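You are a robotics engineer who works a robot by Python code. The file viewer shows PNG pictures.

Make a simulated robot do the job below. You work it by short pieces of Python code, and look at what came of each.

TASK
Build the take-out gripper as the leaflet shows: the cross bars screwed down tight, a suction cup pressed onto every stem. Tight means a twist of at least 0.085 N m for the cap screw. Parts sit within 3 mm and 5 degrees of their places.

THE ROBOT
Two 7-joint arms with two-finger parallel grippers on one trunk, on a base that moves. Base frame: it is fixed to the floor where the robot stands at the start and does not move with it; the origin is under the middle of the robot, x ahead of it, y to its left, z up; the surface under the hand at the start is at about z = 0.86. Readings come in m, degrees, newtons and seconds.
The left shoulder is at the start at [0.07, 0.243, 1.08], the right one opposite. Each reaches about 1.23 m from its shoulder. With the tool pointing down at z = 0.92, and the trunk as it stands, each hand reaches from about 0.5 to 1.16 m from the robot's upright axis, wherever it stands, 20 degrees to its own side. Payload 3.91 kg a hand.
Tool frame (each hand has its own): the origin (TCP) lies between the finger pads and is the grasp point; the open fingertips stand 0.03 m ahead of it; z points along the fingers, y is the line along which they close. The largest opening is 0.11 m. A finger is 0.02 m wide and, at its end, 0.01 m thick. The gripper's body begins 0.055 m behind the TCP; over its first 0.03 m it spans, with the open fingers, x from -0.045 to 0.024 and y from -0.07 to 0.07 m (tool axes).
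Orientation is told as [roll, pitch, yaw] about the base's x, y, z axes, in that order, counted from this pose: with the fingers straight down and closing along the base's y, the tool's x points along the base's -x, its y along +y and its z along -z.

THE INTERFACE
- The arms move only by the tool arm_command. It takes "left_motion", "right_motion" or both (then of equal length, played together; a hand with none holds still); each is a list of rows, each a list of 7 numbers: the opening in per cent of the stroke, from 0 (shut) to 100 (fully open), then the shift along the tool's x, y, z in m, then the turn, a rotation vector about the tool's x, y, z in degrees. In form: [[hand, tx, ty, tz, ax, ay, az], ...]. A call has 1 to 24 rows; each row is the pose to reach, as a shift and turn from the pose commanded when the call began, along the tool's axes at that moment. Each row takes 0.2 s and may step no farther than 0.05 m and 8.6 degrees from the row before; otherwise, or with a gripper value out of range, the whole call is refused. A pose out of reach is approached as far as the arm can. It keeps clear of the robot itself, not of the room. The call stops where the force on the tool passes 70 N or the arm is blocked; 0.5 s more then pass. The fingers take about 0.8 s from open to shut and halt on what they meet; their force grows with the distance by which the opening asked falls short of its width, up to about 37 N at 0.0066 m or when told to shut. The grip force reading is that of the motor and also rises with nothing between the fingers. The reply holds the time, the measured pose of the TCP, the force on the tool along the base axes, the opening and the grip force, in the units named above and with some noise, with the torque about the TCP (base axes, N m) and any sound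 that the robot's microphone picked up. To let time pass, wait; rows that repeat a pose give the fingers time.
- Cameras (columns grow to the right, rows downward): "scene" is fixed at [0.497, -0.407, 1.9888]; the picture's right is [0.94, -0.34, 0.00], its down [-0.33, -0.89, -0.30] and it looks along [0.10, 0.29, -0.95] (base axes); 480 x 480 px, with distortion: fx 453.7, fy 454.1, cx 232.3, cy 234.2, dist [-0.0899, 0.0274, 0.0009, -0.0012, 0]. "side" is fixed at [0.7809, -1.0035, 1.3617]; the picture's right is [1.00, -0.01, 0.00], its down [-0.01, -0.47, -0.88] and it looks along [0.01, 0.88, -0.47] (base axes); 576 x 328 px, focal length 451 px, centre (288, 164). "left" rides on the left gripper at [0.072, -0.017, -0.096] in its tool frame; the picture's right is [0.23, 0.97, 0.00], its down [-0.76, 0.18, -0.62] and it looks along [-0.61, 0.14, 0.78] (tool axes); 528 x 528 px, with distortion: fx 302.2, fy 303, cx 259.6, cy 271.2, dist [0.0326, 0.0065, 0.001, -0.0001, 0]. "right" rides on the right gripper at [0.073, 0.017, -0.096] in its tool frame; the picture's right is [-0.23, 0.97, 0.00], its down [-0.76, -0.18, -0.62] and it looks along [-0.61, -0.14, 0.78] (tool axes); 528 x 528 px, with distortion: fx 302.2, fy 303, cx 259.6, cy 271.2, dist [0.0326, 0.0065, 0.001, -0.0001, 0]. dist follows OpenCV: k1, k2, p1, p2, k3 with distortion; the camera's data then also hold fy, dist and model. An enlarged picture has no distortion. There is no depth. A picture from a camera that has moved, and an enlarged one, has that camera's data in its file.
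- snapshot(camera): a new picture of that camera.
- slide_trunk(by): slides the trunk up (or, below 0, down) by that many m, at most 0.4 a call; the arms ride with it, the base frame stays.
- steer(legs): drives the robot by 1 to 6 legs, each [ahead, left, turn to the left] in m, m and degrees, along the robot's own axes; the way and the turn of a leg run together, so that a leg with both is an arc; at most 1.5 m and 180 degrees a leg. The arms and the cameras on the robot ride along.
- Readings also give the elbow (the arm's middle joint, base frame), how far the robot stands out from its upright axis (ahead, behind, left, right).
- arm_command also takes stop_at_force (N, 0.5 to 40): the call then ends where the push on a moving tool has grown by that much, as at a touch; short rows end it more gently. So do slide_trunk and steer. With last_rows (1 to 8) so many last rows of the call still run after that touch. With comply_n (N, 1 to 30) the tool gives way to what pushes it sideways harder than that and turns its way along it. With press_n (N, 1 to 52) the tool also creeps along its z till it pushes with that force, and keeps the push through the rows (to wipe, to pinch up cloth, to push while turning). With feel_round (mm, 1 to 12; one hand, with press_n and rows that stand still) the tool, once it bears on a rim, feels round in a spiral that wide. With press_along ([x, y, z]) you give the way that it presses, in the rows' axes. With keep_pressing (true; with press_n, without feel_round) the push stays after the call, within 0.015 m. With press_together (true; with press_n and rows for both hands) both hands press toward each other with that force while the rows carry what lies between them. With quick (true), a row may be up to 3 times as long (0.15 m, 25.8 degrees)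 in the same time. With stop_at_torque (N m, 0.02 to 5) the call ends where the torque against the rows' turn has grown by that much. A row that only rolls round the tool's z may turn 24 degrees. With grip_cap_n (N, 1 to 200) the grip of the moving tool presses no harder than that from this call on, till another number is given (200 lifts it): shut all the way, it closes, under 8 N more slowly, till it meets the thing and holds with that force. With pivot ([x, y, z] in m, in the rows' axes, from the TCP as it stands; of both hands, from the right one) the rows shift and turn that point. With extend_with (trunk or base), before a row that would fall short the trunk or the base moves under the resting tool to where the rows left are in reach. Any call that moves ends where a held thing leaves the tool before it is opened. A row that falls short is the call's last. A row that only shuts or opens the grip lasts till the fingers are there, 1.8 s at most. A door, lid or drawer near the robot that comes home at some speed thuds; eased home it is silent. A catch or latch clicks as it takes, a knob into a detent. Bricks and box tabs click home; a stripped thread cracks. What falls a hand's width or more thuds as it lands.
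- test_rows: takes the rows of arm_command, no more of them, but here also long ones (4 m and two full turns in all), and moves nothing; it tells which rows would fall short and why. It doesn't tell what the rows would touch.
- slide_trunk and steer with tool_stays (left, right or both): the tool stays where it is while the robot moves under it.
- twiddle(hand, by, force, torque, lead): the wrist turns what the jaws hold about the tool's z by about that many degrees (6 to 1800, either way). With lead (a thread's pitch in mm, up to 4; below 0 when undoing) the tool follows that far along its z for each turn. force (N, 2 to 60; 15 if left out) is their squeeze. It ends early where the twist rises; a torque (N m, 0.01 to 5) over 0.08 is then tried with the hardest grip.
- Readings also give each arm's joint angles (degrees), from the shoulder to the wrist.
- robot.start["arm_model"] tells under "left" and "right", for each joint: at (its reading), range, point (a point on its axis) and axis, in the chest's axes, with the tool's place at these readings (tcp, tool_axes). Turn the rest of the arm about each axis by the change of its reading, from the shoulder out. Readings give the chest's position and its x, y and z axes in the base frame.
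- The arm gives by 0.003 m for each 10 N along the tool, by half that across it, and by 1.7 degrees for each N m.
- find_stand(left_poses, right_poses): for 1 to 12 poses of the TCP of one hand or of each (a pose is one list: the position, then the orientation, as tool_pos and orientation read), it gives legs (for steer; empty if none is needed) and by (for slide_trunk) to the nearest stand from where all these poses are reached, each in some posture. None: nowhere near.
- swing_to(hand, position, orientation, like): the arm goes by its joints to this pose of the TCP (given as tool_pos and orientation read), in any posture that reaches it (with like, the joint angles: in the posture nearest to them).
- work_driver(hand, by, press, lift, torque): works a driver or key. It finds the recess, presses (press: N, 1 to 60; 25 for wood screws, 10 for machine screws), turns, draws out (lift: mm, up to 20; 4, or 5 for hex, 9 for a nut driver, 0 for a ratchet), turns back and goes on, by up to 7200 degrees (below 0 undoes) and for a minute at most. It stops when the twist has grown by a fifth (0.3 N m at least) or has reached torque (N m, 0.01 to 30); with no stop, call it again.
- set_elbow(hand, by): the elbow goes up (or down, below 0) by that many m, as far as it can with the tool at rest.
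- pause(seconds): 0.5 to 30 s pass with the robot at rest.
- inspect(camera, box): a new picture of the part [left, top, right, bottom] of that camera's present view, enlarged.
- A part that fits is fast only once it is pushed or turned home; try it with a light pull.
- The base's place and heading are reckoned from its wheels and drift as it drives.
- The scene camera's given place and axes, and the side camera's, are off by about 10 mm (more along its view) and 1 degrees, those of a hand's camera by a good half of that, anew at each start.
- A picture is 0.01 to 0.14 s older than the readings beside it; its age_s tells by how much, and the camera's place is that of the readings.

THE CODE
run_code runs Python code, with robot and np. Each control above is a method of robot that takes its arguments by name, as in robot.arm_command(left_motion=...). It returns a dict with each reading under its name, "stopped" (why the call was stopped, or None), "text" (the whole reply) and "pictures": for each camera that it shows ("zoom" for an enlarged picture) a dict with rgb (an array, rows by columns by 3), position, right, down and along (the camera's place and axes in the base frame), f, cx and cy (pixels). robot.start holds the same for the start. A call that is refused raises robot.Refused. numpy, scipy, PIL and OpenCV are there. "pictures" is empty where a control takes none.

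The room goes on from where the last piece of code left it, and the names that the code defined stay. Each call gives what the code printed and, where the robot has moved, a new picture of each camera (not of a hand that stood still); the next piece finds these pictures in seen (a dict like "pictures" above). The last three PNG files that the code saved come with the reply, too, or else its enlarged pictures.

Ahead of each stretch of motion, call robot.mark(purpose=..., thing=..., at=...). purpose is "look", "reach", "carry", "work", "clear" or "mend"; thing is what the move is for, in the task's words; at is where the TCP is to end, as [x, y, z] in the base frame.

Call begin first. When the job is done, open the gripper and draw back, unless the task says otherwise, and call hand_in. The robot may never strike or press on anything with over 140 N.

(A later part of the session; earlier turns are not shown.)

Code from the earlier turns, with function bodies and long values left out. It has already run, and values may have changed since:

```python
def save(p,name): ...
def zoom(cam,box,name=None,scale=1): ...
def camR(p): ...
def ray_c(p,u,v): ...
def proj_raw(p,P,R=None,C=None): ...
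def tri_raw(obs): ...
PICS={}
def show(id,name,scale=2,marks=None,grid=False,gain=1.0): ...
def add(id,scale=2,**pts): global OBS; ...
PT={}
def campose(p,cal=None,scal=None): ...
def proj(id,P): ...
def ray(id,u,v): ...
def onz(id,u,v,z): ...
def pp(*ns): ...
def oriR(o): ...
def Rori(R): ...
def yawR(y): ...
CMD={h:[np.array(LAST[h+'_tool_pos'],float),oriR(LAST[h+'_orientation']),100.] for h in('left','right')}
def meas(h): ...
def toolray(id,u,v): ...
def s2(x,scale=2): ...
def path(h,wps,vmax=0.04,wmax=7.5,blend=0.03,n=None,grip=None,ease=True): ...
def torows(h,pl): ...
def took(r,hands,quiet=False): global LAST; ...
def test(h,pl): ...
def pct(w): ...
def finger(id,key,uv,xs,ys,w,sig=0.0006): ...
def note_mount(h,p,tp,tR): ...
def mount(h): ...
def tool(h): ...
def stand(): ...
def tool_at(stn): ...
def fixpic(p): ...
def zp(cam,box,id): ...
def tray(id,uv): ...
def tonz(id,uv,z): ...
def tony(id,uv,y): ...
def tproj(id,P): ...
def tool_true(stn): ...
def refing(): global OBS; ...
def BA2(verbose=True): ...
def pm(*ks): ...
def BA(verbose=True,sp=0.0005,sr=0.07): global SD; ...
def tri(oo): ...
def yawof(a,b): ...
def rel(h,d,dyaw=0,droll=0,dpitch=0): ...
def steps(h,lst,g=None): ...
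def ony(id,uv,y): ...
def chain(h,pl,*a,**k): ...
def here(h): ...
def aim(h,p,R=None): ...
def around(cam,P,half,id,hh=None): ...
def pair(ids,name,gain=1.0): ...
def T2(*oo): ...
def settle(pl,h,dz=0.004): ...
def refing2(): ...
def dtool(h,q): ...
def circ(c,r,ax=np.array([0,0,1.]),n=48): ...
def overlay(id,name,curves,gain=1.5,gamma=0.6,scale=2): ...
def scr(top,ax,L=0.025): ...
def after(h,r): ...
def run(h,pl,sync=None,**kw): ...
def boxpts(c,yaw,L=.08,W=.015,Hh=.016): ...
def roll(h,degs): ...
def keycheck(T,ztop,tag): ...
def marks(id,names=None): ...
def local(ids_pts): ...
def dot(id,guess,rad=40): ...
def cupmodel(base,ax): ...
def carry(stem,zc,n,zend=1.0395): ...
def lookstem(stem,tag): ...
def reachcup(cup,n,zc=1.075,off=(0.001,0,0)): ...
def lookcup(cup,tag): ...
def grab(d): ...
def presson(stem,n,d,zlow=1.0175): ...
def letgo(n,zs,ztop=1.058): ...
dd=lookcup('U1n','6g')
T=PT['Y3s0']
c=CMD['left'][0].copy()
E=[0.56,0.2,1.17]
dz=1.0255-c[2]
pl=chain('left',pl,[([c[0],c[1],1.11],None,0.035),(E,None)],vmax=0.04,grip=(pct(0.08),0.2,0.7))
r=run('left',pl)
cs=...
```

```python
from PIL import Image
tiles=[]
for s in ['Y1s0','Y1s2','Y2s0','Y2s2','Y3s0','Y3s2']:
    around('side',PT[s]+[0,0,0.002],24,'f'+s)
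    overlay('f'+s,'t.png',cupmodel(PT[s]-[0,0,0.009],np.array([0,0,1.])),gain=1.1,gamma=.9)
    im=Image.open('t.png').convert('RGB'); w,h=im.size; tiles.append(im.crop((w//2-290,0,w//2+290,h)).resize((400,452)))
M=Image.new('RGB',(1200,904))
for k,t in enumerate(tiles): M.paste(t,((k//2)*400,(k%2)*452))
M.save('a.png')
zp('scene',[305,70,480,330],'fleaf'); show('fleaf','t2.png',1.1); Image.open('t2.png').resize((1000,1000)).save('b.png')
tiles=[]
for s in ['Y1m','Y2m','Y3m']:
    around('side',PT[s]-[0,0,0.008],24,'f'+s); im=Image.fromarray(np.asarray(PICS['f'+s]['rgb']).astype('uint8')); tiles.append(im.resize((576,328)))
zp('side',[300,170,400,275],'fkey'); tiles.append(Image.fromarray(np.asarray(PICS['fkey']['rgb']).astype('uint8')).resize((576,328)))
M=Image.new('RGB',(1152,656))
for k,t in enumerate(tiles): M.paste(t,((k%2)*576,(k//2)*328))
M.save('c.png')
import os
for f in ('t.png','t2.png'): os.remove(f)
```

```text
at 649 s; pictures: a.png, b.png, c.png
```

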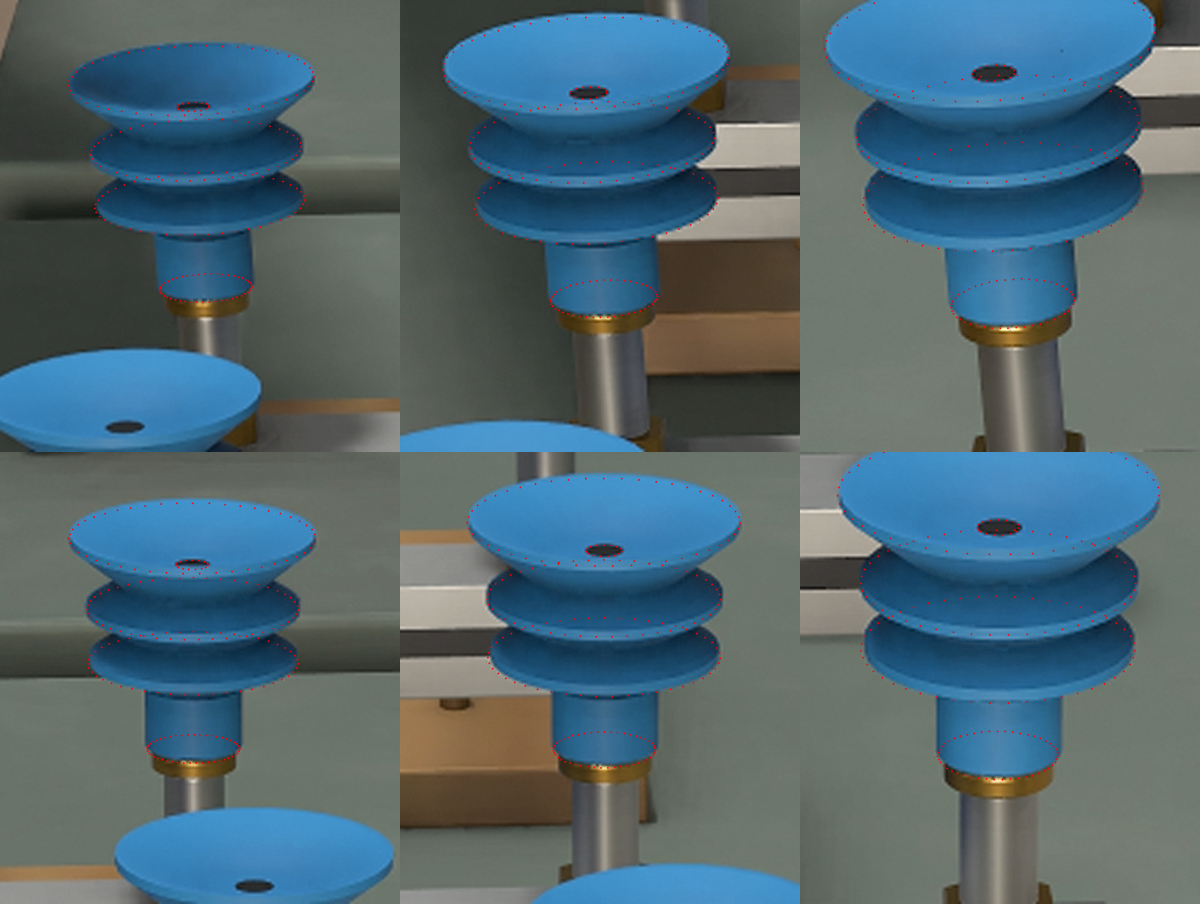

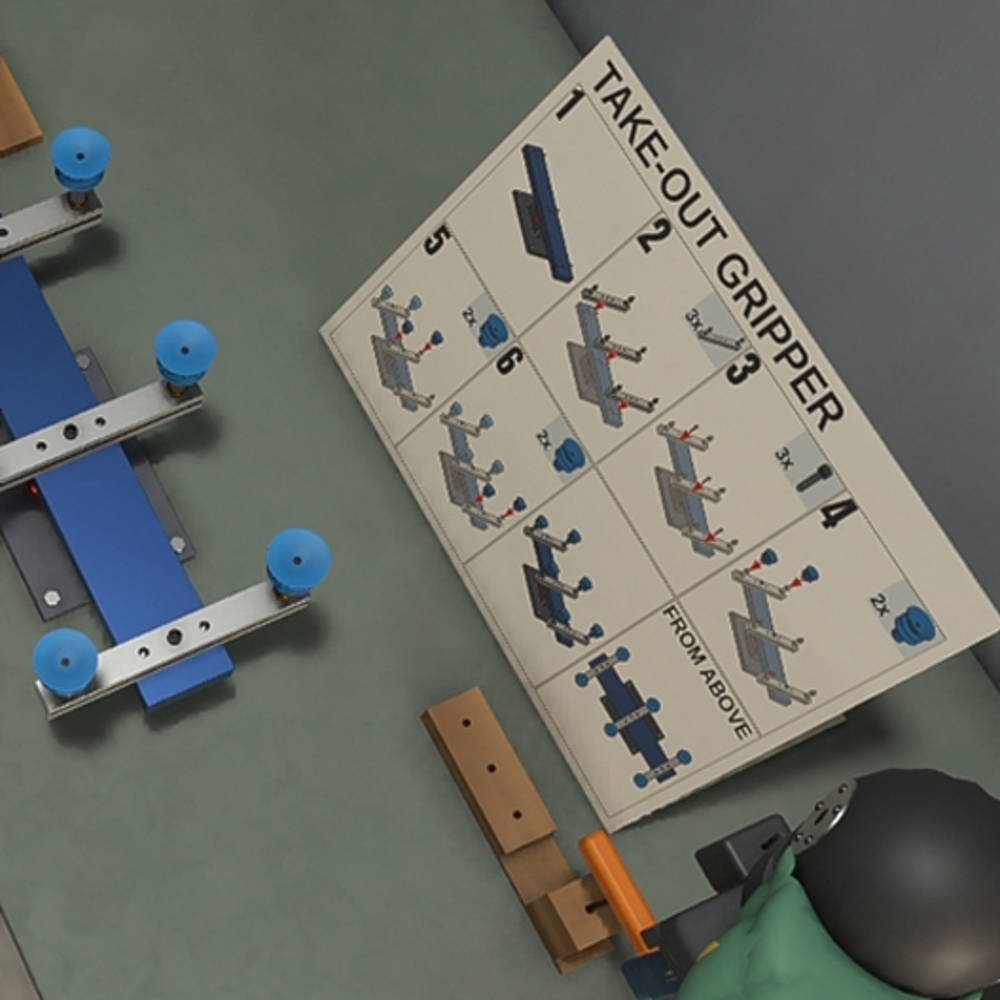

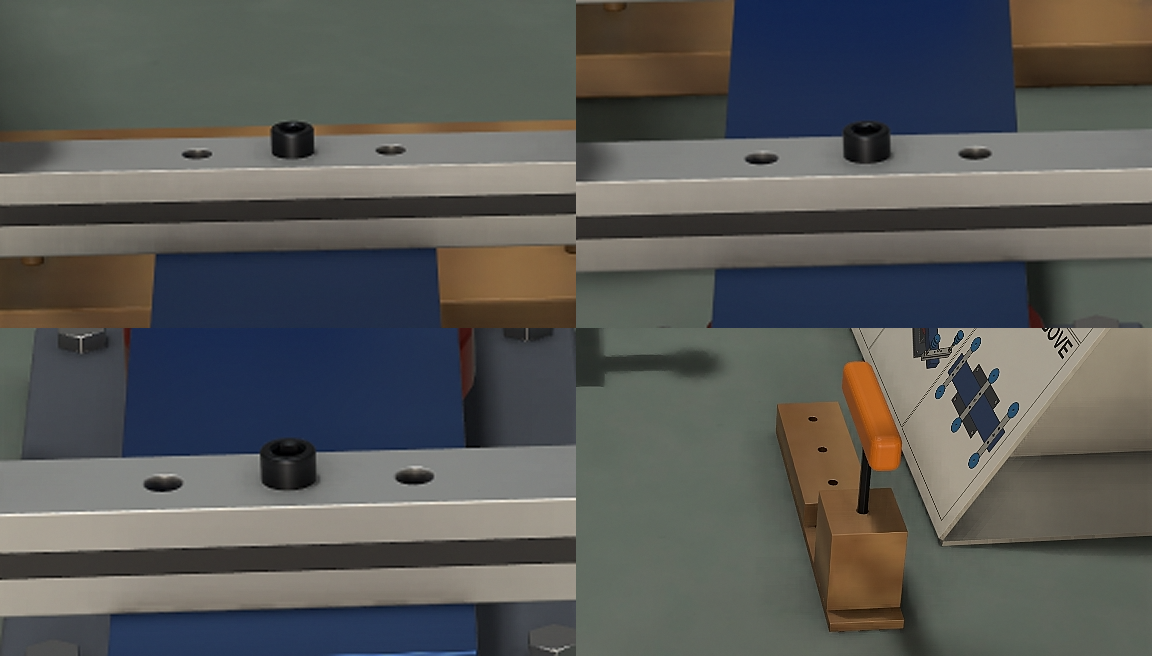

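Request:
hand_in()

```text
Handed in.
```

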